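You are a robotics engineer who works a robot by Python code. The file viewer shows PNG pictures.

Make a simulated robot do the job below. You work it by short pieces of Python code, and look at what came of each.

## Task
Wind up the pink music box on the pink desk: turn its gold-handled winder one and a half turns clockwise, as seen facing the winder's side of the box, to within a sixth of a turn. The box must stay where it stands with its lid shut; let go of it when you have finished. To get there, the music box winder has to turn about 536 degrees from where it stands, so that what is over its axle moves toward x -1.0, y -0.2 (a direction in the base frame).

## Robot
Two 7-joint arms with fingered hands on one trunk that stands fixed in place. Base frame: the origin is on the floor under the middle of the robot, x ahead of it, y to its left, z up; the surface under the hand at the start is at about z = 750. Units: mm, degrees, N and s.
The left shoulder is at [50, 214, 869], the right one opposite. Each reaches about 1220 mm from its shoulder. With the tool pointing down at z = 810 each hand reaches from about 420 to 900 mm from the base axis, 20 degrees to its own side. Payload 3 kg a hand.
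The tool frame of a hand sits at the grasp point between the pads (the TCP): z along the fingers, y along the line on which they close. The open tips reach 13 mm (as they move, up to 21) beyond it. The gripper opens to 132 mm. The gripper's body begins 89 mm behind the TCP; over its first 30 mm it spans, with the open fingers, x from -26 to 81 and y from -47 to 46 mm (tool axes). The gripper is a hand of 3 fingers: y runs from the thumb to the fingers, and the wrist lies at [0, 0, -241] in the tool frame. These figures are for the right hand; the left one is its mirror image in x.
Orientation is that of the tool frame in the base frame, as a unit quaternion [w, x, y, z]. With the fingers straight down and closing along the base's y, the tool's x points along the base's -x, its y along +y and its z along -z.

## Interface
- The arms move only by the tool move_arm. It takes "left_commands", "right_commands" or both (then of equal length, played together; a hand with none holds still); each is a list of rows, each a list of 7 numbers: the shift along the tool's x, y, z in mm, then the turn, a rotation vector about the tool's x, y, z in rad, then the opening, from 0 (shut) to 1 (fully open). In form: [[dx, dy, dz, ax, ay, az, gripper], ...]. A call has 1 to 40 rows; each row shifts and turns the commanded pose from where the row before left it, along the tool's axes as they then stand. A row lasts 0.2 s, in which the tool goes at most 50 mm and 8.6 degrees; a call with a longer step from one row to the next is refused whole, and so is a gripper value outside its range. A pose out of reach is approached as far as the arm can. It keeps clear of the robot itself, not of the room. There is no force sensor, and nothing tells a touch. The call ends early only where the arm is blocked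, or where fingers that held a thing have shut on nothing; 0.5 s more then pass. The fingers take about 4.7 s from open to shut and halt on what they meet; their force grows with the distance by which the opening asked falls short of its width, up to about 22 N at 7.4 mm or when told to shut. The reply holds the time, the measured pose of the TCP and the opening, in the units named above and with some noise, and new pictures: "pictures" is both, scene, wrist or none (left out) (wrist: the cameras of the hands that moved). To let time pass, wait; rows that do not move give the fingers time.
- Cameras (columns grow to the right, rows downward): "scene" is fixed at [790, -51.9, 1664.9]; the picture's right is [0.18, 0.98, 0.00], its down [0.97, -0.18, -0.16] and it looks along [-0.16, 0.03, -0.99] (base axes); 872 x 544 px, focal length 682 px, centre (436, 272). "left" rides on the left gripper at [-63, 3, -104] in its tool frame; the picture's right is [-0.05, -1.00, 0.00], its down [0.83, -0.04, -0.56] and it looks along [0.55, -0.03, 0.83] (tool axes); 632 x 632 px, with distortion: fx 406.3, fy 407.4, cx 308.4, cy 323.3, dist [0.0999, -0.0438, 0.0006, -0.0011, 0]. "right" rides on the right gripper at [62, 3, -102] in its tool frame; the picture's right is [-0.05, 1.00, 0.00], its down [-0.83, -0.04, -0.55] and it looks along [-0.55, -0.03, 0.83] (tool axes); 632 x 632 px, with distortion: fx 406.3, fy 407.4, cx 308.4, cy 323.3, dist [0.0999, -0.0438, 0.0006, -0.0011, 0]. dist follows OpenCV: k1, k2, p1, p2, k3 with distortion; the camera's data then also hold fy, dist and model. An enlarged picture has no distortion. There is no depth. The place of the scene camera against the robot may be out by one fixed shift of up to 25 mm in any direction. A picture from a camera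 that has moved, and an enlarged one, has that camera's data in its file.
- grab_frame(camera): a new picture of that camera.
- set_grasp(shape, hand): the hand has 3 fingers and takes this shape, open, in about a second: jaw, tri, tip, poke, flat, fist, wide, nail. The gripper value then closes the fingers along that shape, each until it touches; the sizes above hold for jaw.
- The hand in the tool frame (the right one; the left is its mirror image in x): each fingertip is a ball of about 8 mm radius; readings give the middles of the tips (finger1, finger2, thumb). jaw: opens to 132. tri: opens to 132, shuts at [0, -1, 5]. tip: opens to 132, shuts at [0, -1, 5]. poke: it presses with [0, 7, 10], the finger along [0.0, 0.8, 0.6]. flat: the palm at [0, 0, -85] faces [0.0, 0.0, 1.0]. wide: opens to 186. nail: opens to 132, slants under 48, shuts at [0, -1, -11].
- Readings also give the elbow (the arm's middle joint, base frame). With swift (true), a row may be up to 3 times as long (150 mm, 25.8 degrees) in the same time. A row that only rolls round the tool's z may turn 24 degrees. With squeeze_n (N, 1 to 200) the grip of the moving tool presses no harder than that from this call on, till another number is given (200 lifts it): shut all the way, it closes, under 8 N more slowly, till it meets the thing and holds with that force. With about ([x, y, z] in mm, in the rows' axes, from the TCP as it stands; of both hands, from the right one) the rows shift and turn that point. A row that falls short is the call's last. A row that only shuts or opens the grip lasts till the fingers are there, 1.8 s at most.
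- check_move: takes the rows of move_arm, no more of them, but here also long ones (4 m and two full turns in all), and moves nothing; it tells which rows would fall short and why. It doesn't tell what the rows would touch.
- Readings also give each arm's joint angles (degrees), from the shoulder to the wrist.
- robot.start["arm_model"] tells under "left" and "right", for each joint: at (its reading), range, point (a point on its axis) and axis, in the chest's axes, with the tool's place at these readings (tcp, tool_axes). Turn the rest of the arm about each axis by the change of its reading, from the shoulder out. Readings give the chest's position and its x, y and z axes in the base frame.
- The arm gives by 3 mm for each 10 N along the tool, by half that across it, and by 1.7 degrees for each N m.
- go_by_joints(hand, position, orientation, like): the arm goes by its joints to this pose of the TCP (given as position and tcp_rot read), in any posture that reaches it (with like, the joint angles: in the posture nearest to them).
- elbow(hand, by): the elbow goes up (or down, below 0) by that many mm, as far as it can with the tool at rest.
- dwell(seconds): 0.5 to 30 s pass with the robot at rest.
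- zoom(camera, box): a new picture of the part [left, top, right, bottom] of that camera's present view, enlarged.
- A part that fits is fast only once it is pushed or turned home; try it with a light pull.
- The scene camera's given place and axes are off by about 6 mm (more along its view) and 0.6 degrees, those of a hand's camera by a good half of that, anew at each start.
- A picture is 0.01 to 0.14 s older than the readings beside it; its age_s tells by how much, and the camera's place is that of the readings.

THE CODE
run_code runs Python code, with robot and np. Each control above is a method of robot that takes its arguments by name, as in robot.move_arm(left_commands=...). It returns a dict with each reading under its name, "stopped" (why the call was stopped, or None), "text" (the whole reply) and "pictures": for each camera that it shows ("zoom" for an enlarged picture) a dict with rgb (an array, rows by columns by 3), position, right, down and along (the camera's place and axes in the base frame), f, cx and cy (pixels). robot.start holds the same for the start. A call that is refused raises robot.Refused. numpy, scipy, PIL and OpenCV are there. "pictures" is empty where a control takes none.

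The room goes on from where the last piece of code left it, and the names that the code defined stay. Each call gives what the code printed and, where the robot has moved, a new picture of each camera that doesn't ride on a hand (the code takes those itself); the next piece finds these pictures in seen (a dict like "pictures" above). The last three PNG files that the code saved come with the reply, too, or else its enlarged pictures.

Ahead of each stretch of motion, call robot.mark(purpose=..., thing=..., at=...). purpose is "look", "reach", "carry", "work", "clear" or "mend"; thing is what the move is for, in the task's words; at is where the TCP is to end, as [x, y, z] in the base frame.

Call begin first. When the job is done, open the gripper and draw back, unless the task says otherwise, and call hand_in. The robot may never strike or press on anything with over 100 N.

Request:
begin()

```text
The code runs in /workdir/runs/start0.
time_s: 0.0
left_position: [603.8, 183.0, 922.3]
left_tcp_rot: [0.0, 0.058, 0.998, 0.001]
left_opening: 131.9
left_shape: jaw
left_fingertips: [[-12.0, 74.4, 5.0], [11.4, 73.8, 5.3], [-0.7, -74.4, 4.4]]
left_joint angles: [-4.0, 9.6, 0.9, 22.5, -1.8, 20.5, 87.4]
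left_elbow: [402.5, 199.8, 1359.4]
right_position: [688.0, -421.9, 970.0]
right_tcp_rot: [0.0, 0.057, 0.998, 0.0]
right_opening: 131.9
right_shape: jaw
right_fingertips: [[11.8, 74.2, 4.5], [-11.8, 73.3, 5.3], [-0.6, -75.1, 4.5]]
right_joint angles: [18.1, 15.2, 0.0, 12.1, 0.0, 28.7, -101.5]
right_elbow: [460.8, -345.7, 1327.9]
chest position: [-1.0, -0.3, 953.4]
chest axes: [[1.0, 0.0, 0.0], [0.0, 1.0, 0.0], [0.0, 0.0, 1.0]]
at 0 s; pictures: scene
```

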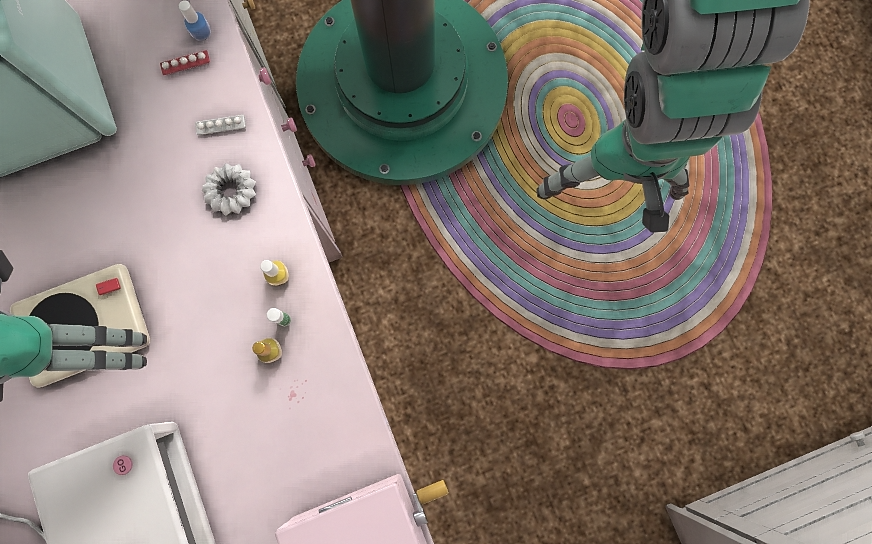

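```python
from PIL import Image
import json
print({k:v for k,v in robot.start.items() if k not in('pictures',)})
s=robot.start['pictures']['scene']
print({k:v for k,v in s.items() if k!='rgb'})
z=robot.zoom(camera='scene',box=[340,440,500,544])
print(z['text'])
Image.fromarray(z['pictures']['zoom']['rgb']).save('z.png')
for c in('left','right'):
    r=robot.grab_frame(camera=c)
    print({k:v for k,v in r['pictures'][c].items() if k!='rgb'})
    Image.fromarray(r['pictures'][c]['rgb']).save(c+'.png')
    globals()['p0_'+c]=r['pictures'][c]
z0=z['pictures']['zoom']
print({k:v for k,v in z0.items() if k!='rgb'})
```

```text
{'stopped': None, 'text': 'time_s: 0.0\nleft_position: [603.8, 183.0, 922.3]\nleft_tcp_rot: [0.0, 0.058, 0.998, 0.001]\nleft_opening: 131.9\nleft_shape: jaw\nleft_fingertips: [[-12.0, 74.4, 5.0], [11.4, 73.8, 5.3], [-0.7, -74.4, 4.4]]\nleft_joint angles: [-4.0, 9.6, 0.9, 22.5, -1.8, 20.5, 87.4]\nleft_elbow: [402.5, 199.8, 1359.4]\nright_position: [688.0, -421.9, 970.0]\nright_tcp_rot: [0.0, 0.057, 0.998, 0.0]\nright_opening: 131.9\nright_shape: jaw\nright_fingertips: [[11.8, 74.2, 4.5], [-11.8, 73.3, 5.3], [-0.6, -75.1, 4.5]]\nright_joint angles: [18.1, 15.2, 0.0, 12.1, 0.0, 28.7, -101.5]\nright_elbow: [460.8, -345.7, 1327.9]\nchest position: [-1.0, -0.3, 953.4]\nchest axes: [[1.0, 0.0, 0.0], [0.0, 1.0, 0.0], [0.0, 0.0, 1.0]]', 'time_s': 0.0, 'left_position': [603.8, 183.0, 922.3], 'left_tcp_rot': [0.0, 0.058, 0.998, 0.001], 'left_opening': 131.9, 'left_shape': 'jaw', 'left_fingertips': [[-12.0, 74.4, 5.0], [11.4, 73.8, 5.3], [-0.7, -74.4, 4.4]], 'left_joint angles': [-4.0, 9.6, 0.9, 22.5, -1.8, 20.5, 87.4], 'left_elbow': [402.5, 199.8, 1359.4], 'right_position': [688.0, -421.9, 970.0], 'right_tcp_rot': [0.0, 0.057, 0.998, 0.0], 'right_opening': 131.9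, 'right_shape': 'jaw', 'right_fingertips': [[11.8, 74.2, 4.5], [-11.8, 73.3, 5.3], [-0.6, -75.1, 4.5]], 'right_joint angles': [18.1, 15.2, 0.0, 12.1, 0.0, 28.7, -101.5], 'right_elbow': [460.8, -345.7, 1327.9], 'chest position': [-1.0, -0.3, 953.4], 'chest axes': [[1.0, 0.0, 0.0], [0.0, 1.0, 0.0], [0.0, 0.0, 1.0]], 'arm_model': {'left': {'at': [-4.0, 9.58, 0.88, 22.48, -1.76, 20.46, 87.39], 'range': [[-141.0, 141.0], [-24.0, 37.0], [-36.0, 36.0], [-17.0, 37.0], [-164.0, 164.0], [-39.0, 39.0], [-172.0, 172.0]], 'point': [[50.0, 213.8, -85.0], [87.4, 211.1, 146.3], [160.1, 207.2, 279.1], [403.4, 197.2, 406.1], [469.8, 192.6, 369.8], [603.0, 183.3, 210.2], [602.9, 183.3, 150.2]], 'axis': [[0.0, 0.0, 1.0], [0.2091, 2.9927, 0.0], [-1.7496, 0.1222, 0.9613], [0.2198, 3.9925, -0.1076], [-0.8756, 0.0611, 0.4792], [0.2091, 2.9927, 0.0003], [0.0002, -0.0001, 1.0]], 'slides': [False, False, False, False, False, False, False], 'tcp': [602.9, 183.4, -31.2], 'tool_axes': [[-0.9934, 0.1151, 0.0002], [0.1151, 0.9934, 0.0001], [-0.0002, 0.0001, -1.0]]}, 'right': {'at': [18.05, 15.2, 0.02, 12.08, -0.03, 28.71, -101.47], 'range': [[-141.0, 141.0], [-24.0, 37.0], [-36.0, 36.0], [-17.0, 37.0], [-164.0, 164.0], [-39.0, 39.0], [-172.0, 172.0]], 'point': [[50.0, -213.7, -85.0], [105.3, -231.8, 138.5], [208.2, -265.3, 244.5], [459.3, -347.4, 375.1], [531.2, -370.8, 369.9], [688.5, -422.2, 258.2], [688.5, -422.2, 198.2]], 'axis': [[0.0, 0.0, -1.0], [0.9296, 2.8523, 0.0], [1.3307, -0.4337, -1.4287], [1.2414, 3.8025, 0.002], [0.9484, -0.3096, -0.0679], [0.9309, 2.8519, -0.0001], [-0.0004, 0.0001, -1.0]], 'slides': [False, False, False, False, False, False, False], 'tcp': [688.4, -422.2, 16.9], 'tool_axes': [[-0.9934, 0.115, 0.0004], [0.115, 0.9934, 0.0001], [-0.0004, 0.0001, -1.0]]}}}
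{'position': array([ 790. ,  -51.9, 1664.9]), 'right': array([0.1829, 0.9831, 0.    ]), 'down': array([ 0.9698, -0.1804, -0.1644]), 'along': array([-0.1616,  0.0301, -0.9864]), 'f': 681.7, 'cx': 436.0, 'cy': 272.0, 'age_s': 0.043}
5.23 times; it has an f, cx and cy of its own
{'position': array([ 666. ,  180.2, 1026. ]), 'right': array([-6.37e-02, -9.98e-01, -7.00e-04]), 'down': array([-0.8295,  0.0526,  0.5561]), 'along': array([-0.5549,  0.0361, -0.8311]), 'f': 406.3, 'cx': 308.4, 'cy': 323.3, 'fy': 407.4, 'dist': array([ 0.0999, -0.0438,  0.0006, -0.0011,  0.    ]), 'model': 'radial', 'age_s': 0.045}
{'position': array([ 627.9, -411.8, 1073.3]), 'right': array([ 1.668e-01,  9.859e-01, -1.000e-04]), 'down': array([ 0.8213, -0.1389,  0.5534]), 'along': array([ 0.5457, -0.0923, -0.8329]), 'f': 406.3, 'cx': 308.4, 'cy': 323.3, 'fy': 407.4, 'dist': array([ 0.0999, -0.0438,  0.0006, -0.0011,  0.    ]), 'model': 'radial', 'age_s': 0.035}
{'position': array([ 790. ,  -51.9, 1664.9]), 'right': array([0.1829, 0.9831, 0.    ]), 'down': array([ 0.9698, -0.1804, -0.1644]), 'along': array([-0.1616,  0.0301, -0.9864]), 'f': 3565.8, 'cx': 519.7, 'cy': -878.8, 'age_s': 0.043}
at 0 s; pictures: z.png, left.png, right.png
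```

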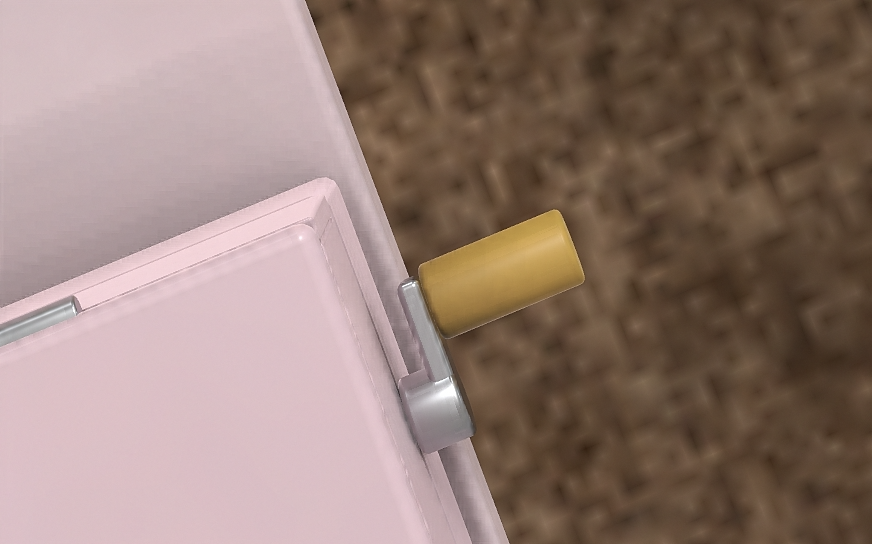

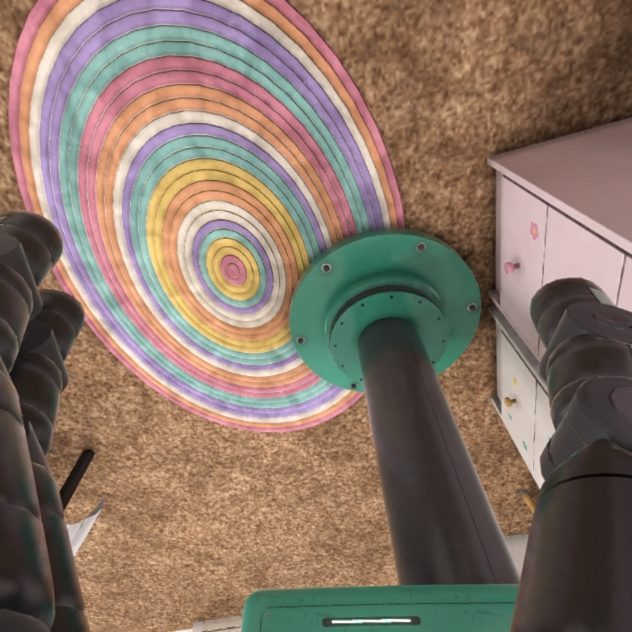

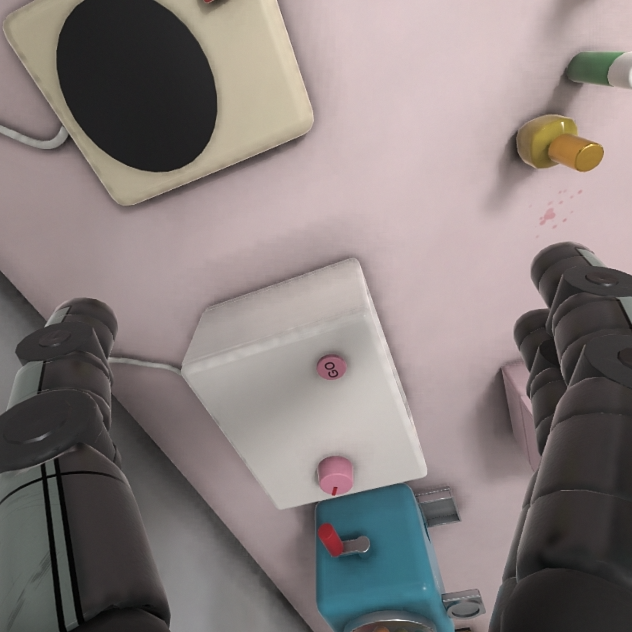

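```python
import cv2
from scipy.spatial.transform import Rotation as Ro, Slerp
from scipy.optimize import least_squares
np.set_printoptions(precision=3,suppress=True,linewidth=150)
def ray(p,u,v):
    if 'dist' in p:
        K=np.array([[p['f'],0,p['cx']],[0,p['fy'],p['cy']],[0,0,1]])
        x,y=cv2.undistortPoints(np.array([[[u,v]]],float),K,np.array(p['dist']))[0,0]
    else: x,y=(u-p['cx'])/p['f'],(v-p['cy'])/p['f']
    d=p['along']+x*p['right']+y*p['down']; return d/np.linalg.norm(d)
def atz(p,u,v,z):
    d=ray(p,u,v); return p['position']+d*(z-p['position'][2])/d[2]
def proj(p,P):
    P=np.atleast_2d(P)-p['position']; c=np.stack([P@p['right'],P@p['down'],P@p['along']],1)
    if 'dist' in p:
        K=np.array([[p['f'],0,p['cx']],[0,p['fy'],p['cy']],[0,0,1]])
        return cv2.projectPoints(c,np.zeros(3),np.zeros(3),K,np.array(p['dist']))[0][:,0]
    return np.stack([p['cx']+p['f']*c[:,0]/c[:,2],p['cy']+p['f']*c[:,1]/c[:,2]],1)
def tri(obs):
    A=np.zeros((3,3));b=np.zeros(3)
    for p,u,v in obs:
        d=ray(p,u,v);M=np.eye(3)-np.outer(d,d);A+=M;b+=M@p['position']
    X=np.linalg.solve(A,b)
    return X,[np.linalg.norm(np.cross(X-p['position'],ray(p,u,v))) for p,u,v in obs]
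for n,(u,v) in dict(hub=(435,415),h_in_a=(420,265),h_in_b=(447,338),h_out_a=(558,208),h_out_b=(586,282)).items():
    print(n,atz(z0,u,v,800))
print('desk edge',atz(z0,305,0,750),atz(z0,510,543,750),atz(s,228,0,750))
print('lid',atz(z0,312,222,830),atz(z0,0,350,830),atz(z0,428,543,830))
print('GO',tri([(s,122,465),(p0_right,331,367)]),'spot',tri([(s,293,395),(p0_right,548,214)]))
def Q2R(q): return Ro.from_quat([q[1],q[2],q[3],q[0]]).as_matrix()
def R2Q(R): q=Ro.from_matrix(R).as_quat(); return [q[3],q[0],q[1],q[2]]
chest=np.array(robot.start['chest position'])
def fk(h,q,pts=False):
    m=robot.start['arm_model'][h];R=np.eye(3);t=np.zeros(3);P=[]
    for i in range(7):
        p=np.array(m['point'][i]);P.append(R@p+t+chest)
        Ri=Ro.from_rotvec(np.array(m['axis'][i])*np.radians(q[i]-m['at'][i])).as_matrix()
        t=R@(p-Ri@p)+t;R=R@Ri
    out=(R@np.array(m['tcp'])+t+chest,R@np.array(m['tool_axes']).T)
    return out+(np.array(P),) if pts else out
def ik(h,P,R,q0):
    rg=np.array(robot.start['arm_model'][h]['range'])
    def f(q):
        p,r=fk(h,q);return np.r_[p-P,300*Ro.from_matrix(r@R.T).as_rotvec(),0.01*(q-q0)]
    r=least_squares(f,np.clip(q0,rg[:,0]+.1,rg[:,1]-.1),bounds=(rg[:,0],rg[:,1]));return r.x,np.linalg.norm(r.fun[:6])
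def zoom(cam,box,fn):
    p=robot.zoom(camera=cam,box=box)['pictures']['zoom'];Image.fromarray(p['rgb']).save(fn);return p
z1=zoom('scene',[260,400,490,544],'z1.png')
z2=zoom('scene',[520,120,720,245],'z2.png')
z3=zoom('right',[450,330,632,512],'z3.png')
```

```text
hub [ 943.735 -100.441  800.   ]
h_in_a [910.162 -97.89  800.   ]
h_in_b [927.394 -94.629 800.   ]
h_out_a [903.437 -63.852 800.   ]
h_out_b [920.998 -60.506 800.   ]
desk edge [ 849.154 -117.43   750.   ] [985.332 -90.607 750.   ] [ 189.516 -248.514  750.   ]
lid [ 892.342 -118.598  830.   ] [ 906.818 -192.257  830.   ] [ 964.914 -105.166  830.   ]
GO (array([ 812.935, -426.343,  850.055]), [np.float64(0.6762676396382196), np.float64(0.6762676396380913)]) spot (array([ 768.925, -241.35 ,  747.234]), [np.float64(1.7787650665838162), np.float64(1.7787650665838397)])
at 0 s; pictures: z1.png, z2.png, z3.png
```

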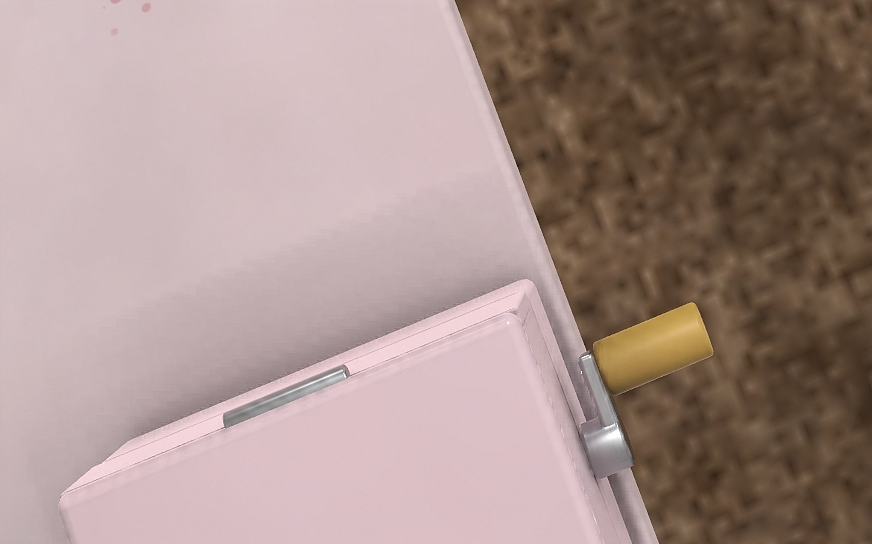

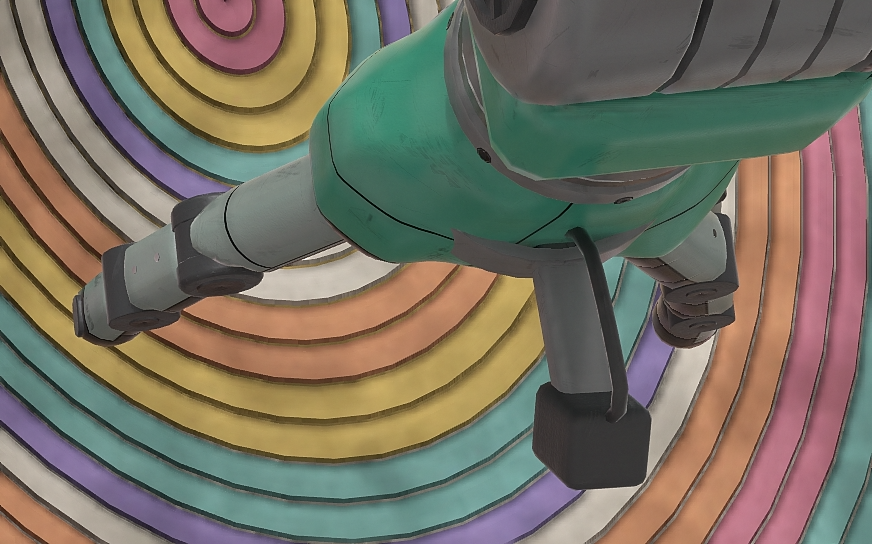

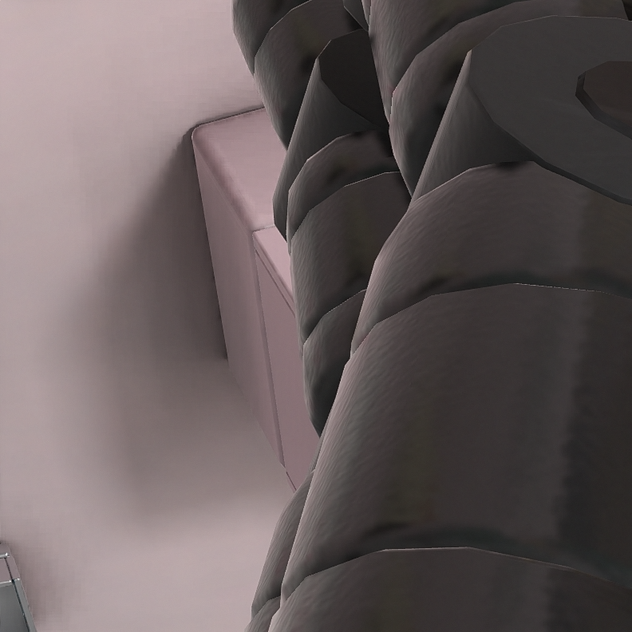

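```python
st=robot.start
for h in('left','right'):
    R=Q2R(st[h+'_tcp_rot']);P=np.array(st[h+'_position'])
    T=P+np.array(st[h+'_fingertips'])@R.T
    print(h,proj(s,T),proj(z2,T))
yaw=np.radians(11.2)
a=np.array([-np.sin(yaw),np.cos(yaw),0]);e=np.array([np.cos(yaw),np.sin(yaw),0]);up=np.array([0,0,1.])
def Rgrip(roll):
    return np.stack([-up,e,-a],1)@Ro.from_euler('z',roll,degrees=True).as_matrix()
q0=np.array(st['left_joint angles'])
C=np.array([944,-100,800.])
R0=Q2R(st['left_tcp_rot'])
for roll in(-90,-45,0,45,90):
    R=Rgrip(roll);print('roll',roll,'cam dir',-R[:,0],'turn',np.degrees(Ro.from_matrix(R@R0.T).magnitude()))
    for d in(a*120,a*25+35*e,a*25-35*e,a*25+35*up,a*25-35*up):
        q,err=ik('left',C+d,R,q0);print('  ',q,round(err,2),fk('left',q,True)[2][3])
print('white cabinet corner',[atz(s,668,506,z) for z in(0,400,700,900)])
z4=zoom('scene',[640,400,872,544],'z4.png')
z5=zoom('scene',[60,300,200,387],'z5.png')
```

```text
left [[675.71  189.81 ]
 [672.523 170.13 ]
 [544.183 188.718]] [[678.433 303.802]
 [664.562 218.157]
 [106.019 299.052]]
right [[134.021 336.547]
 [133.413 359.805]
 [-12.995 358.964]] [[-1679.029   942.413]
 [-1681.678  1043.632]
 [-2318.854  1039.972]]
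roll -90 cam dir [0.981 0.194 0.   ] turn 91.49224062807285
   [ 1.368 29.684  4.685  5.498 90.027 25.076 68.969] 125.79 [464.835 261.718 953.638]
   [-5.273 29.243  4.666  5.671 92.347 21.745 69.378] 168.16 [470.883 212.855 962.421]
   [-5.904 29.778  4.662  5.717 93.009 23.31  67.595] 116.32 [466.885 208.589 951.774]
   [-5.439 28.772  4.669  5.639 91.935 22.8   70.928] 132.64 [474.137 211.343 971.915]
   [-5.715 30.208  4.66   5.747 93.383 22.213 66.176] 152.51 [463.483 210.291 943.269]
roll -45 cam dir [0.694 0.137 0.707] turn 93.25613366192276
   [ 1.367 29.685  4.685  5.498 90.026 25.077 23.971] 125.76 [464.825 261.711 953.611]
   [-5.274 29.245  4.666  5.67  92.345 21.745 24.383] 168.14 [470.873 212.848 962.393]
   [-5.905 29.779  4.663  5.716 93.008 23.311 22.596] 116.3 [466.873 208.581 951.746]
   [-5.441 28.773  4.67   5.638 91.933 22.801 25.931] 132.62 [474.129 211.334 971.89 ]
   [-5.717 30.21   4.661  5.747 93.381 22.214 21.179] 152.49 [463.474 210.282 943.247]
roll 0 cam dir [-0. -0.  1.] turn 110.3494970092632
   [  1.367  29.686   4.685   5.498  90.025  25.076 -21.028] 125.78 [464.814 261.71  953.584]
   [ -5.274  29.246   4.667   5.67   92.342  21.745 -20.614] 168.15 [470.866 212.849 962.375]
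   [ -5.904  29.78    4.662   5.716  93.006  23.311 -22.403] 116.32 [466.865 208.583 951.723]
   [ -5.44   28.774   4.669   5.638  91.932  22.8   -19.069] 132.63 [474.121 211.337 971.865]
   [ -5.716  30.211   4.66    5.746  93.379  22.213 -23.818] 152.5 [463.462 210.284 943.218]
roll 45 cam dir [-0.694 -0.137  0.707] turn 136.75640393284814
   [  1.369  29.687   4.685   5.498  90.024  25.074 -66.027] 125.82 [464.809 261.718 953.57 ]
   [ -5.274  29.247   4.667   5.67   92.34   21.744 -65.612] 168.19 [470.86  212.856 962.359]
   [ -5.905  29.781   4.663   5.716  93.006  23.309 -67.403] 116.36 [466.858 208.589 951.707]
   [ -5.44   28.775   4.67    5.638  91.931  22.799 -64.067] 132.67 [474.114 211.343 971.847]
   [ -5.715  30.211   4.66    5.746  93.378  22.211 -68.817] 152.54 [463.46  210.293 943.212]
roll 90 cam dir [-0.981 -0.194  0.   ] turn 167.39431419351394
   [  1.401  29.675  -4.355   5.084 -83.654 -19.448  69.749] 125.69 [467.033 190.197 953.813]
   [ -5.243  29.228  -4.351   4.978 -81.792 -16.096  70.826] 168.04 [464.835 141.71  962.752]
   [ -5.878  29.76   -4.34    4.929 -81.134 -17.652  69.194] 116.19 [460.092 137.596 952.129]
   [ -5.4    28.756  -4.358   4.992 -82.085 -17.155  72.241] 132.52 [467.871 140.209 972.247]
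   [ -5.697  30.191  -4.334   4.919 -80.892 -16.55   67.907] 152.38 [456.935 139.285 943.614]
white cabinet corner [array([1162.849,  431.446,    0.   ]), array([1073.27,  315.32,  400.  ]), array([1006.086,  228.225,  700.   ]), array([961.297, 170.162, 900.   ])]
at 0 s; pictures: z4.png, z5.png
```

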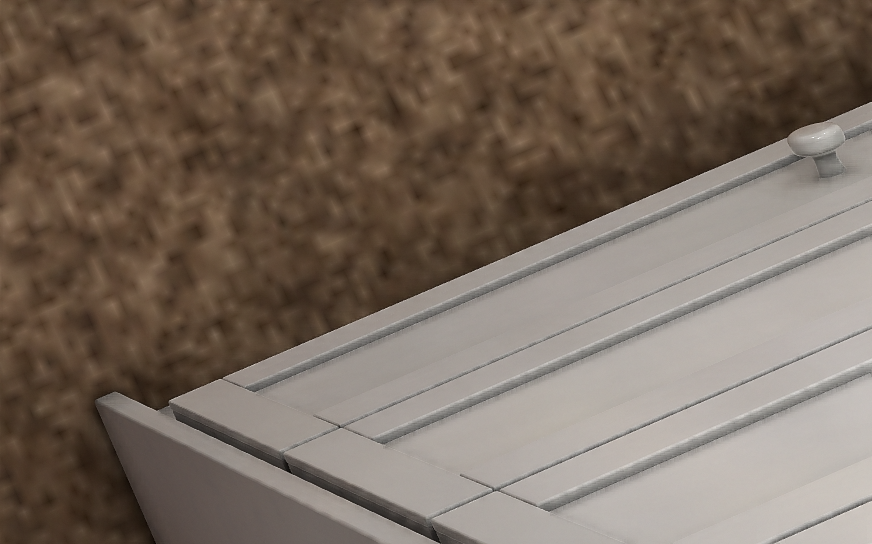

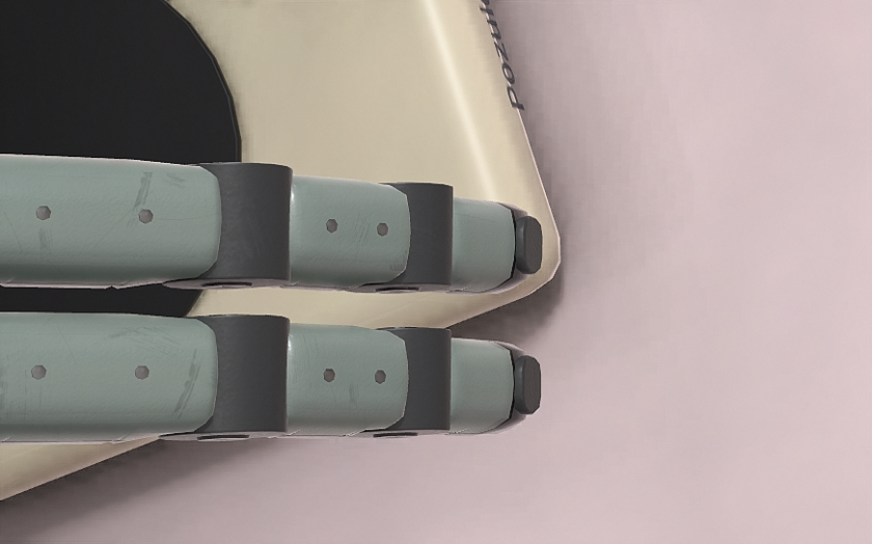

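```python
P0=np.array(st['left_position'])
def rows_from(P,R,poses):
    out=[]
    for p,r,g in poses:
        out.append([*(R.T@(p-P)),*Ro.from_matrix(R.T@r).as_rotvec(),g]);P,R=p,r
    return [[float(x) for x in r] for r in out]
def Rtilt(beta,el,roll=0):
    # wrist leans by beta from the axle toward the robot, el above the horizontal
    b,l=np.radians(beta),np.radians(el)
    w=-e*np.cos(l)+up*np.sin(l)
    z=-(a*np.cos(b)+w*np.sin(b))
    y=-(up*np.cos(l)+e*np.sin(l))
    return np.stack([np.cross(y,z),y,z],1)@Ro.from_euler('z',roll,degrees=True).as_matrix()
for beta in(0,30,45,60):
    R=Rtilt(beta,25)
    poses=[(C+a*25+40*(-e*np.cos(t)+up*np.sin(t)),R,1) for t in np.radians(np.arange(45,-320,-45))]
    r=robot.check_move(left_commands=rows_from(P0,R0,poses))
    print(beta,-R[:,0],r['text'],'\n')
print(r.keys())
```

```text
0 [ 0.889  0.176 -0.423] left hand would fall short: row 1, 2, 3, 4, 5, 6, 7, 8, 9 (row 1: joint 2 at its end (1 is at the shoulder); short by 24.0 mm and 5.0 degrees; no clear posture reaches the last pose from here; it does with the tool turned by [14.0, 3.0, 5.0] degrees about the base axes)
left fingertips at the last pose, as now bent (base frame): [[892.0, -90.0, 757.0], [870.0, -94.0, 767.0], [943.0, -78.0, 897.0]] 

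30 [ 0.673  0.643 -0.366] every row is in reach
left fingertips at the last pose, as now bent (base frame): [[891.0, -83.0, 756.0], [875.0, -98.0, 765.0], [944.0, -77.0, 896.0]] 

45 [ 0.491  0.818 -0.299] every row is in reach
left fingertips at the last pose, as now bent (base frame): [[890.0, -80.0, 757.0], [878.0, -99.0, 764.0], [945.0, -76.0, 896.0]] 

60 [ 0.276  0.938 -0.211] every row is in reach
left fingertips at the last pose, as now bent (base frame): [[888.0, -77.0, 758.0], [881.0, -100.0, 763.0], [945.0, -76.0, 895.0]] 

dict_keys(['stopped', 'text', 'every row is in reach', 'left fingertips at the last pose, as now bent (base frame)', 'pictures'])
at 0 s; pictures: scene
```

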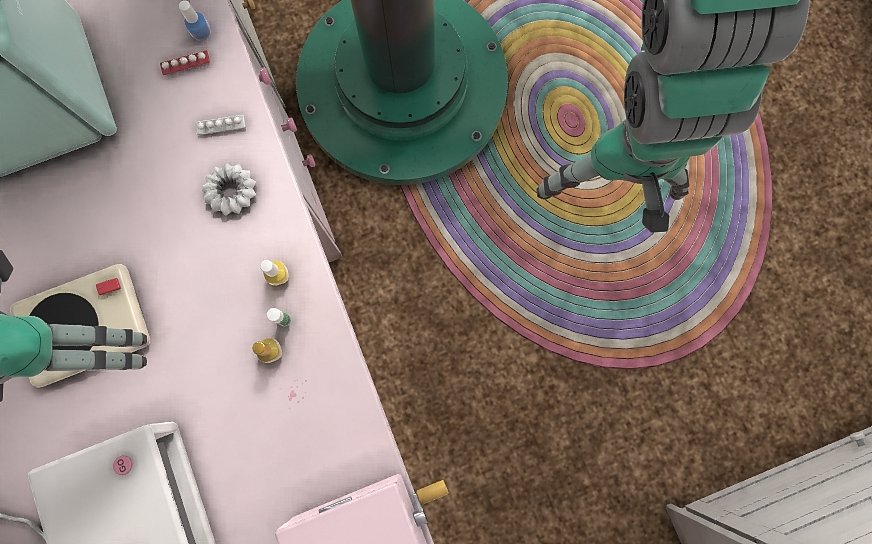

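```python
for el in(0,30,60,90):
  for beta in(10,15,20,25,30):
    R=Rtilt(beta,el)
    o=[]
    for dz in(0,-20):
        poses=[(C+a*110-40*e,R,1)]+[(C+up*dz+a*25+40*(-e*np.cos(t)+up*np.sin(t)),R,1) for t in np.radians(np.arange(45,-320,-45))]
        r=robot.check_move(left_commands=rows_from(P0,R0,poses))
        o.append(r['text'].split('\n')[0][:150])
    print(el,beta,o)
```

```text
0 10 ['left hand would fall short: row 5, 6, 7, 8 (row 5: joint 2 at its end (1 is at the shoulder); short by 16.0 mm and 0.0 degrees; another posture of the', 'left hand would fall short: row 5, 6, 7, 8 (row 5: joint 2 at its end (1 is at the shoulder); short by 25.0 mm and 0.0 degrees; another posture of the']
0 15 ['left hand would fall short: row 6, 7 (row 6: joint 2 at its end (1 is at the shoulder); short by 23.0 mm and 0.0 degrees; another posture of the arm r', 'left hand would fall short: row 5, 6, 7, 8 (row 5: joint 2 at its end (1 is at the shoulder); short by 4.0 mm and 0.0 degrees; another posture of the ']
0 20 ['every row is in reach', 'left hand would fall short: row 6, 7 (row 6: joint 2 at its end (1 is at the shoulder); short by 5.0 mm and 0.0 degrees; another posture of the arm re']
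0 25 ['every row is in reach', 'every row is in reach']
0 30 ['every row is in reach', 'every row is in reach']
30 10 ['left hand would fall short: row 5, 6, 7, 8 (row 5: joint 2 at its end (1 is at the shoulder); short by 14.0 mm and 0.0 degrees; another posture of the', 'left hand would fall short: row 5, 6, 7, 8 (row 5: joint 2 at its end (1 is at the shoulder); short by 21.0 mm and 0.0 degrees; another posture of the']
30 15 ['left hand would fall short: row 6, 7, 8 (row 6: joint 2 at its end (1 is at the shoulder); short by 18.0 mm and 0.0 degrees; another posture of the ar', 'left hand would fall short: row 6, 7, 8 (row 6: joint 2 at its end (1 is at the shoulder); short by 26.0 mm and 0.0 degrees; another posture of the ar']
30 20 ['every row is in reach', 'every row is in reach']
30 25 ['every row is in reach', 'every row is in reach']
30 30 ['every row is in reach', 'every row is in reach']
60 10 ['left hand would fall short: row 5, 6, 7, 8, 9 (row 5: joint 2 at its end (1 is at the shoulder); short by 26.0 mm and 0.0 degrees; another posture of ', 'left hand would fall short: row 5, 6, 7, 8, 9 (row 5: joint 2 at its end (1 is at the shoulder); short by 32.0 mm and 0.0 degrees; another posture of ']
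60 15 ['left hand would fall short: row 5, 6, 7, 8 (row 5: joint 2 at its end (1 is at the shoulder); short by 9.0 mm and 0.0 degrees; another posture of the ', 'left hand would fall short: row 5, 6, 7, 8 (row 5: joint 2 at its end (1 is at the shoulder); short by 15.0 mm and 0.0 degrees; another posture of the']
60 20 ['left hand would fall short: row 6, 7, 8 (row 6: joint 2 at its end (1 is at the shoulder); short by 24.0 mm and 0.0 degrees; another posture of the ar', 'left hand would fall short: row 6, 7, 8 (row 6: joint 2 at its end (1 is at the shoulder); short by 29.0 mm and 0.0 degrees; another posture of the ar']
60 25 ['left hand would fall short: row 6, 7 (row 6: joint 2 at its end (1 is at the shoulder); short by 8.0 mm and 0.0 degrees; another posture of the arm re', 'left hand would fall short: row 6, 7 (row 6: joint 2 at its end (1 is at the shoulder); short by 13.0 mm and 0.0 degrees; another posture of the arm r']
60 30 ["left hand would fall short: row 7 (row 7: the arm can't take that pose from this posture; short by 11.0 mm and 0.0 degrees; another posture of the arm", 'left hand would fall short: row 7 (row 7: joint 2 at its end (1 is at the shoulder); short by 19.0 mm and 0.0 degrees; another posture of the arm reac']
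90 10 ['left hand would fall short: row 2, 4, 5, 6, 7, 8, 9, 10 (row 2: joint 7 at its end (1 is at the shoulder); short by 22.0 mm and 0.0 degrees; no clear ', 'left hand would fall short: row 2, 3, 4, 5, 6, 7, 8, 9, 10 (row 2: joint 2, 7 at its end (1 is at the shoulder); short by 30.0 mm and 0.0 degrees; no ']
90 15 ['left hand would fall short: row 2, 4, 5, 6, 7, 8, 9, 10 (row 2: joint 7 at its end (1 is at the shoulder); short by 17.0 mm and 0.0 degrees; no clear ', 'left hand would fall short: row 2, 4, 5, 6, 7, 8, 9, 10 (row 2: joint 7 at its end (1 is at the shoulder); short by 22.0 mm and 0.0 degrees; no clear ']
90 20 ['left hand would fall short: row 2, 4, 5, 6, 7, 8, 9, 10 (row 2: joint 7 at its end (1 is at the shoulder); short by 21.0 mm and 0.0 degrees; no clear ', 'left hand would fall short: row 2, 4, 5, 6, 7, 8, 9, 10 (row 2: joint 7 at its end (1 is at the shoulder); short by 22.0 mm and 0.0 degrees; no clear ']
90 25 ['left hand would fall short: row 2, 4, 5, 6, 7, 8, 9, 10 (row 2: joint 7 at its end (1 is at the shoulder); short by 35.0 mm and 0.0 degrees; no clear ', 'left hand would fall short: row 2, 4, 5, 6, 7, 8, 9, 10 (row 2: joint 7 at its end (1 is at the shoulder); short by 33.0 mm and 0.0 degrees; no clear ']
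90 30 ['left hand would fall short: row 2, 3, 4, 5, 6, 7, 8, 9, 10 (row 2: joint 7 at its end (1 is at the shoulder); short by 56.0 mm and 0.0 degrees; no cle', 'left hand would fall short: row 2, 3, 4, 5, 6, 7, 8, 9, 10 (row 2: joint 7 at its end (1 is at the shoulder); short by 52.0 mm and 0.0 degrees; no cle']
at 0 s; pictures: scene
```

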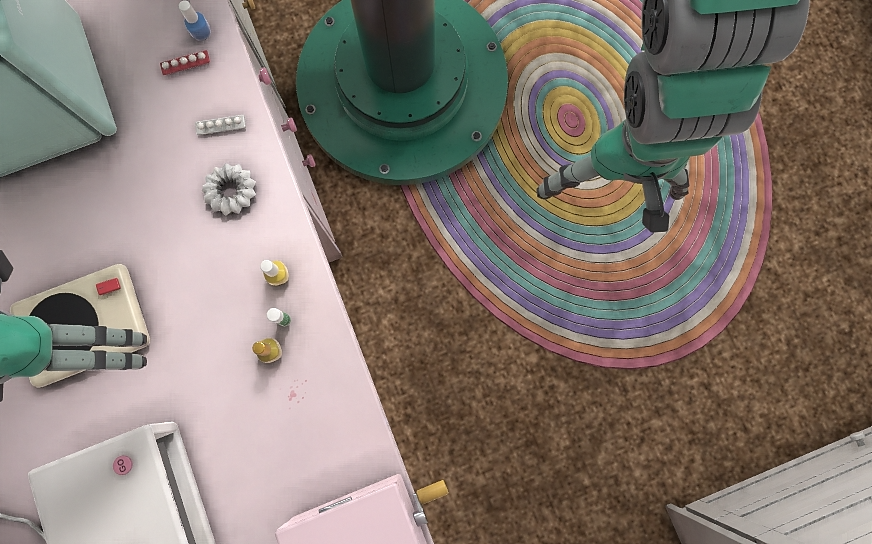

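```python
last=st
def cur(): return np.array(last['left_position']),Q2R(last['left_tcp_rot'])
cmdP,cmdR,cmdG=P0.copy(),R0.copy(),1.0
def play(poses,**kw):
    global last,cmdP,cmdR,cmdG
    last=robot.move_arm(left_commands=rows_from(cmdP,cmdR,poses),**kw)
    cmdP,cmdR,cmdG=poses[-1]
    P,R=cur()
    print('stopped',last['stopped'],'t',last['time_s'],'P',P,'err',P-cmdP,'rot err',np.degrees(Ro.from_matrix(R@cmdR.T).as_rotvec()),'open',last['left_opening'],last['left_fingertips'],last['left_joint angles'])
    return last
def line(P,R,g,n):
    sl=Slerp([0,1],Ro.from_matrix([cmdR,R]));out=[]
    for i in range(1,n+1):
        u=(1-np.cos(np.pi*i/n))/2
        out.append((cmdP+(P-cmdP)*u,sl(u).as_matrix(),cmdG+(g-cmdG)*i/n))
    return out
RG=Rtilt(25,20)
pre=np.array([910,-62,805.])+65*a
poses=line(pre,RG,0.55,17)
print(robot.check_move(left_commands=rows_from(cmdP,cmdR,poses))['text'])
robot.mark(purpose='reach',thing='gold-handled winder',at=pre.tolist())
play(poses)
r1=last
p1=robot.grab_frame(camera='left')['pictures']['left'];Image.fromarray(p1['rgb']).save('p1.png')
```

```text
every row is in reach
left fingertips at the last pose, as now bent (base frame): [[884.0, 0.0, 732.0], [866.0, -14.0, 739.0], [924.0, 4.0, 875.0]]
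Traceback (most recent call last):
  File "code6", line 22, in <module>
    play(poses)
    ~~~~^^^^^^^
  File "code6", line 6, in play
    last=robot.move_arm(left_commands=rows_from(cmdP,cmdR,poses),**kw)
Refused: row 8 steps farther than a row can; nothing moved
at 0 s; pictures: scene
```

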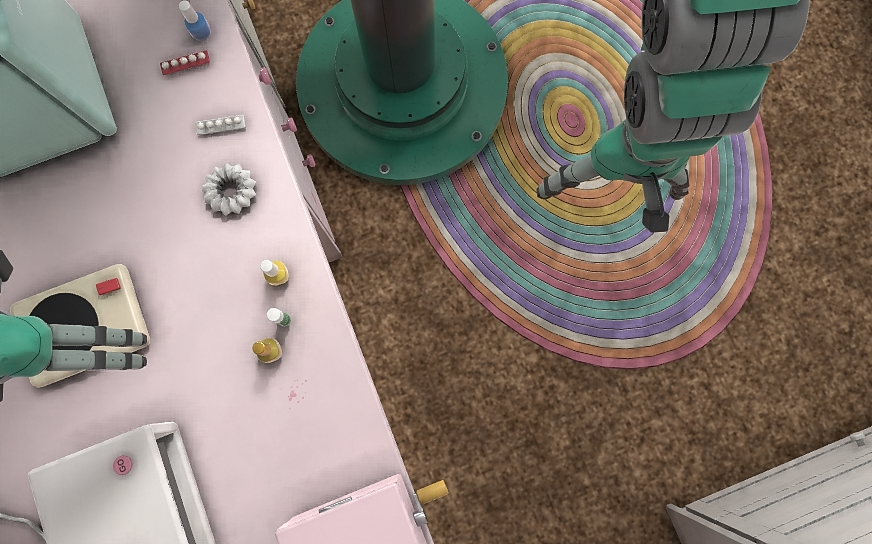

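```python
ang=np.degrees(Ro.from_matrix(RG@cmdR.T).magnitude());n=int(np.ceil(ang*np.pi/2/8.4));print(ang,n)
poses=line(pre,RG,0.55,n)
robot.mark(purpose='reach',thing='gold-handled winder',at=pre.tolist())
play(poses)
r1=last
p1=robot.grab_frame(camera='left')['pictures']['left'];Image.fromarray(p1['rgb']).save('p1.png')
```

```text
98.12358030936292 19
stopped None t 4.3 P [895.3   3.  806.2] err [-2.075  1.238  1.2  ] rot err [-0.118 -0.098 -0.113] open 73.2 [[-11.8, 43.6, 5.5], [12.4, 44.2, 5.7], [0.2, -44.7, 5.3]] [-33.9, 28.5, 28.2, 10.7, 88.8, 24.3, 68.8]
at 4 s; pictures: scene, p1.png
```

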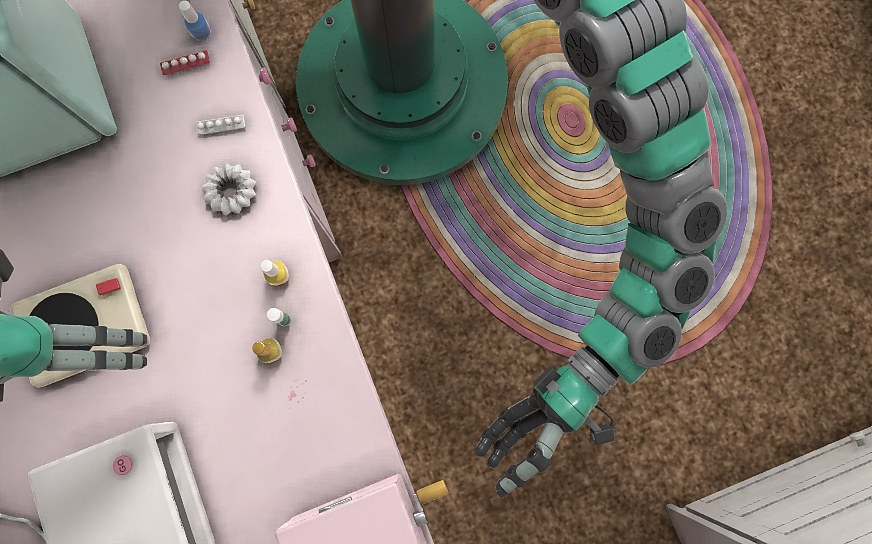

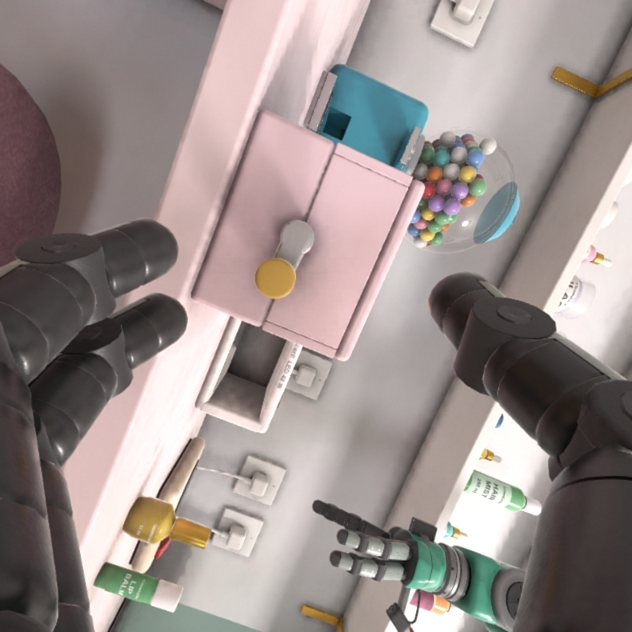

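```python
za=zoom('left',[230,205,340,315],'za.png')
zb=zoom('left',[170,95,450,375],'zb.png')
zc=zoom('scene',[390,430,560,536],'zc.png')
for p in(p1,za,zb,zc):print({k:v for k,v in p.items() if k!='rgb'})
```

```text
{'position': array([883.3, 124.3, 797.3]), 'right': array([0.374, 0.098, 0.922]), 'down': array([-0.925, -0.026,  0.379]), 'along': array([ 0.061, -0.995,  0.081]), 'f': 406.3, 'cx': 308.4, 'cy': 323.3, 'fy': 407.4, 'dist': array([ 0.1  , -0.044,  0.001, -0.001,  0.   ]), 'model': 'radial', 'age_s': 0.048}
{'position': array([883.3, 124.3, 797.3]), 'right': array([0.374, 0.098, 0.922]), 'down': array([-0.925, -0.026,  0.379]), 'along': array([ 0.061, -0.995,  0.081]), 'f': 2341.6, 'cx': 450.0, 'cy': 676.8, 'age_s': 0.048}
{'position': array([883.3, 124.3, 797.3]), 'right': array([0.374, 0.098, 0.922]), 'down': array([-0.925, -0.026,  0.379]), 'along': array([ 0.061, -0.995,  0.081]), 'f': 928.6, 'cx': 312.0, 'cy': 511.0, 'age_s': 0.048}
{'position': array([ 790. ,  -51.9, 1664.9]), 'right': array([0.183, 0.983, 0.   ]), 'down': array([ 0.97 , -0.18 , -0.164]), 'along': array([-0.162,  0.03 , -0.986]), 'f': 3496.7, 'cx': 236.0, 'cy': -810.3, 'age_s': 0.045}
at 4 s; pictures: za.png, zb.png, zc.png
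```

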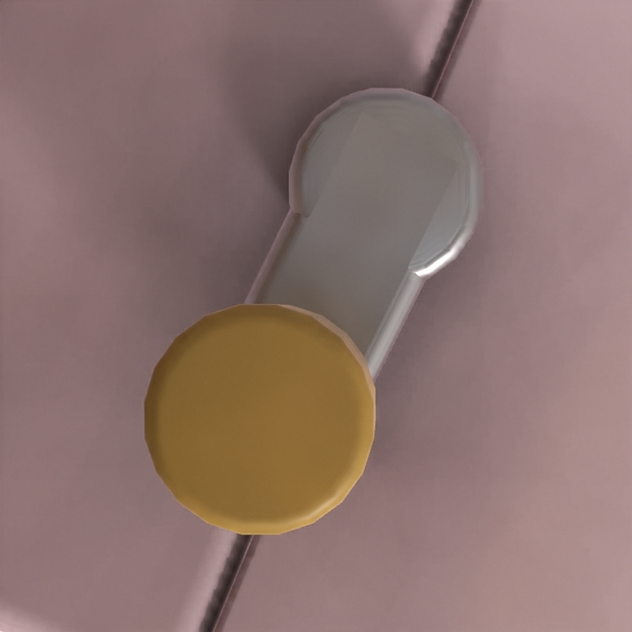

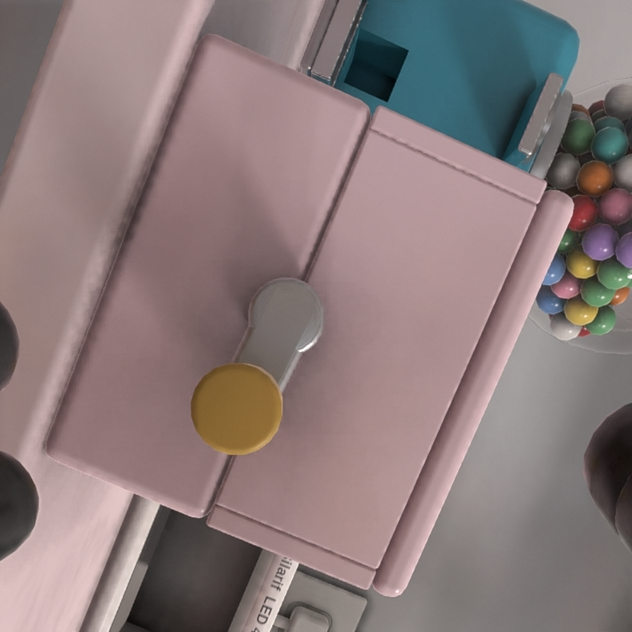

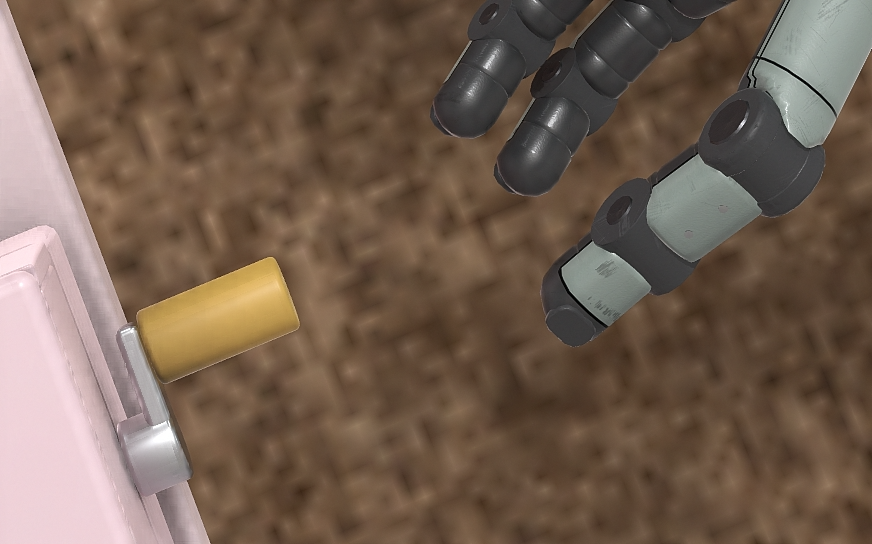

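```python
rr=robot.grab_frame(camera='left');print(rr['text'])
print('handle end',tri([(za,260,419),(zc,286,293)]))
print('hub',tri([(za,386,184),(zc,180,446)]))
P,R=cur();T=P+np.array(last['left_fingertips'])@R.T
print(T,proj(zc,T),proj(p1,T))
def sphere_outline(p,X,r):
    d=X-p['position'];D=np.linalg.norm(d);d=d/D;u=np.cross(d,p['right']);u/=np.linalg.norm(u);v=np.cross(d,u)
    t=np.linspace(0,2*np.pi,60)[:,None];rr=r*D/np.sqrt(D*D-r*r)
    return proj(p,X+rr*(np.cos(t)*u+np.sin(t)*v))
def overlay(p,curves,fn):
    im=p['rgb'].copy()
    for c in curves: cv2.polylines(im,[np.round(np.array(c)*16).astype(np.int32)],False,(0,255,0),1,cv2.LINE_AA,4)
    Image.fromarray(im).save(fn)
zf=zoom('left',[70,205,240,375],'zf.png');zt=zoom('left',[400,245,530,375],'zt.png')
overlay(zc,[sphere_outline(zc,X,8) for X in T],'zc.png')
overlay(zf,[sphere_outline(zf,X,8) for X in T],'zf.png')
overlay(zt,[sphere_outline(zt,X,8) for X in T],'zt.png')
```

```text
taken
handle end (array([910.927, -62.988, 791.062]), [np.float64(2.79683611863554), np.float64(2.7968361186355644)])
hub (array([940.526, -94.675, 792.528]), [np.float64(2.9666209793415566), np.float64(2.966620979341684)])
[[892.748   2.393 760.773]
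 [874.389 -11.794 767.68 ]
 [913.071   1.6   847.533]] [[523.79  140.736]
 [455.851  79.751]
 [569.29  272.818]] [[162.231 255.84 ]
 [171.764 325.062]
 [454.13  306.098]]
at 4 s; pictures: zc.png, zf.png, zt.png
```

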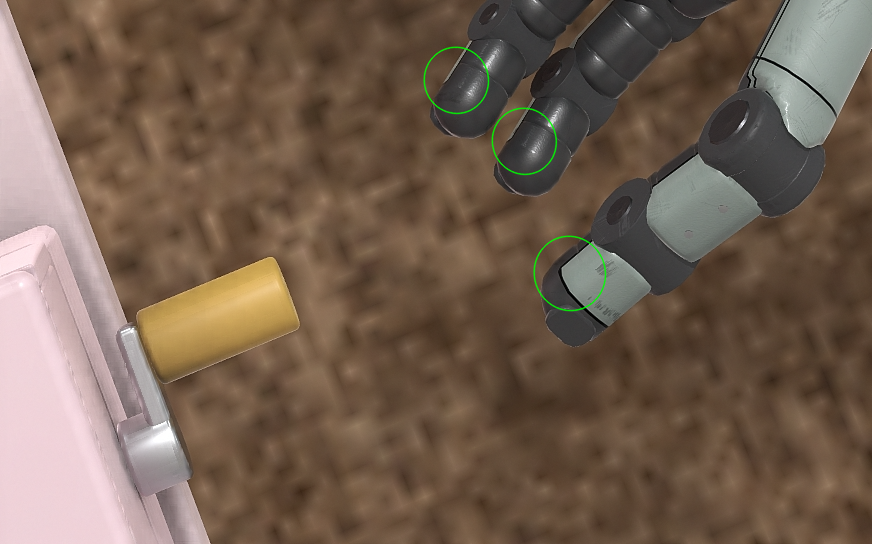

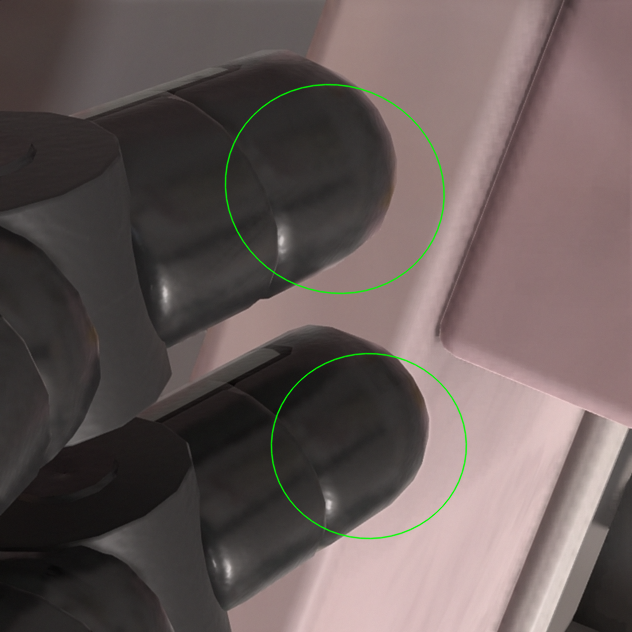

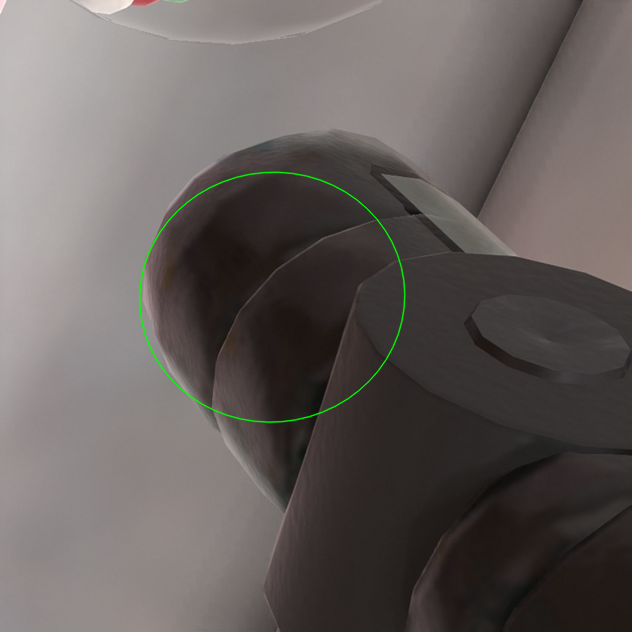

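```python
def gold(p):
    h=cv2.cvtColor(cv2.GaussianBlur(p['rgb'],(3,3),0),cv2.COLOR_RGB2HSV)
    m=((h[...,0]>12)&(h[...,0]<30)&(h[...,1]>100)&(h[...,2]>(125 if p['position'][2]>1500 else 50))).astype(np.uint8)
    m=cv2.morphologyEx(m,cv2.MORPH_OPEN,np.ones((5,5)))
    return max(cv2.findContours(m,cv2.RETR_EXTERNAL,cv2.CHAIN_APPROX_NONE)[0],key=cv2.contourArea)
print(cv2.fitEllipse(gold(za)),cv2.minAreaRect(gold(zc)))
hubpts=np.array([(290,205),(289,175),(297,143),(316,115),(343,96),(375,88),(408,90),(438,102),(463,123),(479,152),(484,184),(479,218),(461,250),(432,273)],np.float32)
print(cv2.fitEllipse(hubpts))
def circ(pts):
    pts=np.array(pts,float);c=pts.mean(0)
    return least_squares(lambda x:np.linalg.norm(pts-x[:2],axis=1)-x[2],[*c,100]).x
print(circ(hubpts))
f1=[(300,56),(330,69),(355,87),(375,110),(390,137),(396,165),(393,195),(380,225),(355,250)]
f2=[(312,325),(345,329),(375,342),(400,362),(418,388),(428,420),(426,450),(413,478),(392,502)]
th=[(330,130),(280,134),(235,148),(195,177),(163,218),(146,260),(143,300),(155,338)]
s1=[(498,155),(499,176),(512,191),(530,196),(548,191),(561,178)]
s2=[(435,98),(437,119),(451,133),(469,138),(487,133),(499,120)]
def adj(p,t,w,Rt=np.eye(3)):
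    q=dict(p);M=Ro.from_rotvec(Rt@np.radians(w)).as_matrix();q['position']=p['position']+Rt@t
    for k in('right','down','along'):q[k]=M@p[k]
    return q
def dist(p,uv,X): return np.linalg.norm(np.cross(X-p['position'],ray(p,*uv)))
P1,R1=cur()
tips=np.array([[-12,44,5.5],[12,44,5.5],[0,-44.7,5]]);T=P1+tips@R1.T
hc=cv2.fitEllipse(gold(za));hb=circ(hubpts)
def res(x):
    H=lambda p:adj(p,x[0:3],x[3:6],R1);S=lambda p:adj(p,x[6:9],x[9:12])
    rf,rt=x[12:14];He,Hu=x[14:17],x[17:20]
    o=[*(x[0:3]/2),*(x[3:6]/.25),*(x[6:9]/10),*(x[9:12]/.4),(rf-8.5)/.7,(rt-9)/.7]
    o+=[(dist(H(zf),u,T[0])-rf)/.7 for u in f1]+[(dist(H(zf),u,T[1])-rf)/.7 for u in f2]+[(dist(H(zt),u,T[2])-rt)/.7 for u in th]
    o+=[(dist(S(zc),u,T[0])-rf)/.7 for u in s1]+[(dist(S(zc),u,T[1])-rf)/.7 for u in s2]
    o+=[*((proj(H(za),He)[0]-hc[0])/2),*((proj(H(za),Hu)[0]-hb[:2])/3),*((proj(S(zc),He)[0]-(287,292.5))/1.5),*((proj(S(zc),Hu)[0]-(176,446))/3)]
    return o
fit=least_squares(res,np.r_[np.zeros(12),8.5,9,911,-63,791,940,-95,792]);x=fit.x
print(x,fit.cost)
H=lambda p,Rt=R1:adj(p,x[0:3],x[3:6],Rt);S=lambda p:adj(p,x[6:9],x[9:12])
He,Hu=x[14:17],x[17:20];d=He-Hu;print('e,a,up',d@e,d@a,d[2])
print('handle diam',np.mean(hc[1])/za['f']*((He-H(za)['position'])@za['along']))
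def onplane(p,u,v,X,n):
    d=ray(p,u,v);return p['position']+d*((X-p['position'])@n)/(d@n)
for n,uv in dict(b_far=(207,33),b_near=(45,452),seam_far=(372,110),seam_near=(208,518),lid_far=(547,183),lid_near=(372,588)).items():
    X=onplane(H(zb),*uv,Hu-13*a,a);print(n,X,(X-Hu)@e)
for pp,A,B,zz in((z0,(305,0),(510,543),750),(s,(228,0),(433,543),750),(z1,(513,312),(62,494),840)):
    v=atz(S(pp),*B,zz)-atz(S(pp),*A,zz);print(np.degrees(np.arctan2(v[1],v[0])),(atz(S(pp),*B,zz)-Hu)@a)
print('handle inner',(atz(S(zc),150,347,He[2])-Hu)@np.stack([e,a,up],1))
```

```text
((259.1353759765625, 418.9128723144531), (229.11111450195312, 230.1561737060547), 153.60311889648438) ((217.33407592773438, 319.550537109375), (79.95968627929688, 154.28309631347656), 67.86450958251953)
((386.29791259765625, 185.21591186523438), (195.91566467285156, 197.61367797851562), 137.5416717529297)
[386.15  185.421  98.505]
[  4.084  -1.717   4.467   0.071   0.024   0.019  -5.49   -2.025   2.881   0.072   0.058  -0.083   8.138   8.295 907.39  -63.504 793.257 936.41
 -96.27  794.76 ] 12.175620418859372
e,a,up -22.10348822180641 37.77862780515577 -1.503094143618796
handle diam 17.84245089146831
b_far [991.557 -98.603 752.217] 53.64289431021451
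b_near [ 886.195 -119.465  751.331] -53.764245489754586
seam_far [991.018 -98.71  794.812] 53.094029443827985
seam_near [ 886.185 -119.467  795.216] -53.77417436135246
lid_far [992.229 -98.47  840.685] 54.32798021283632
lid_near [ 885.316 -119.639  841.141] -54.66071366616716
11.063475606395807 -4.032729233430676
11.073514816457669 -5.025095333697759
-79.2949967946458 -161.20920667379065
handle inner [-22.692   2.536  -1.503]
at 4 s; pictures: none, as the robot has not moved
```

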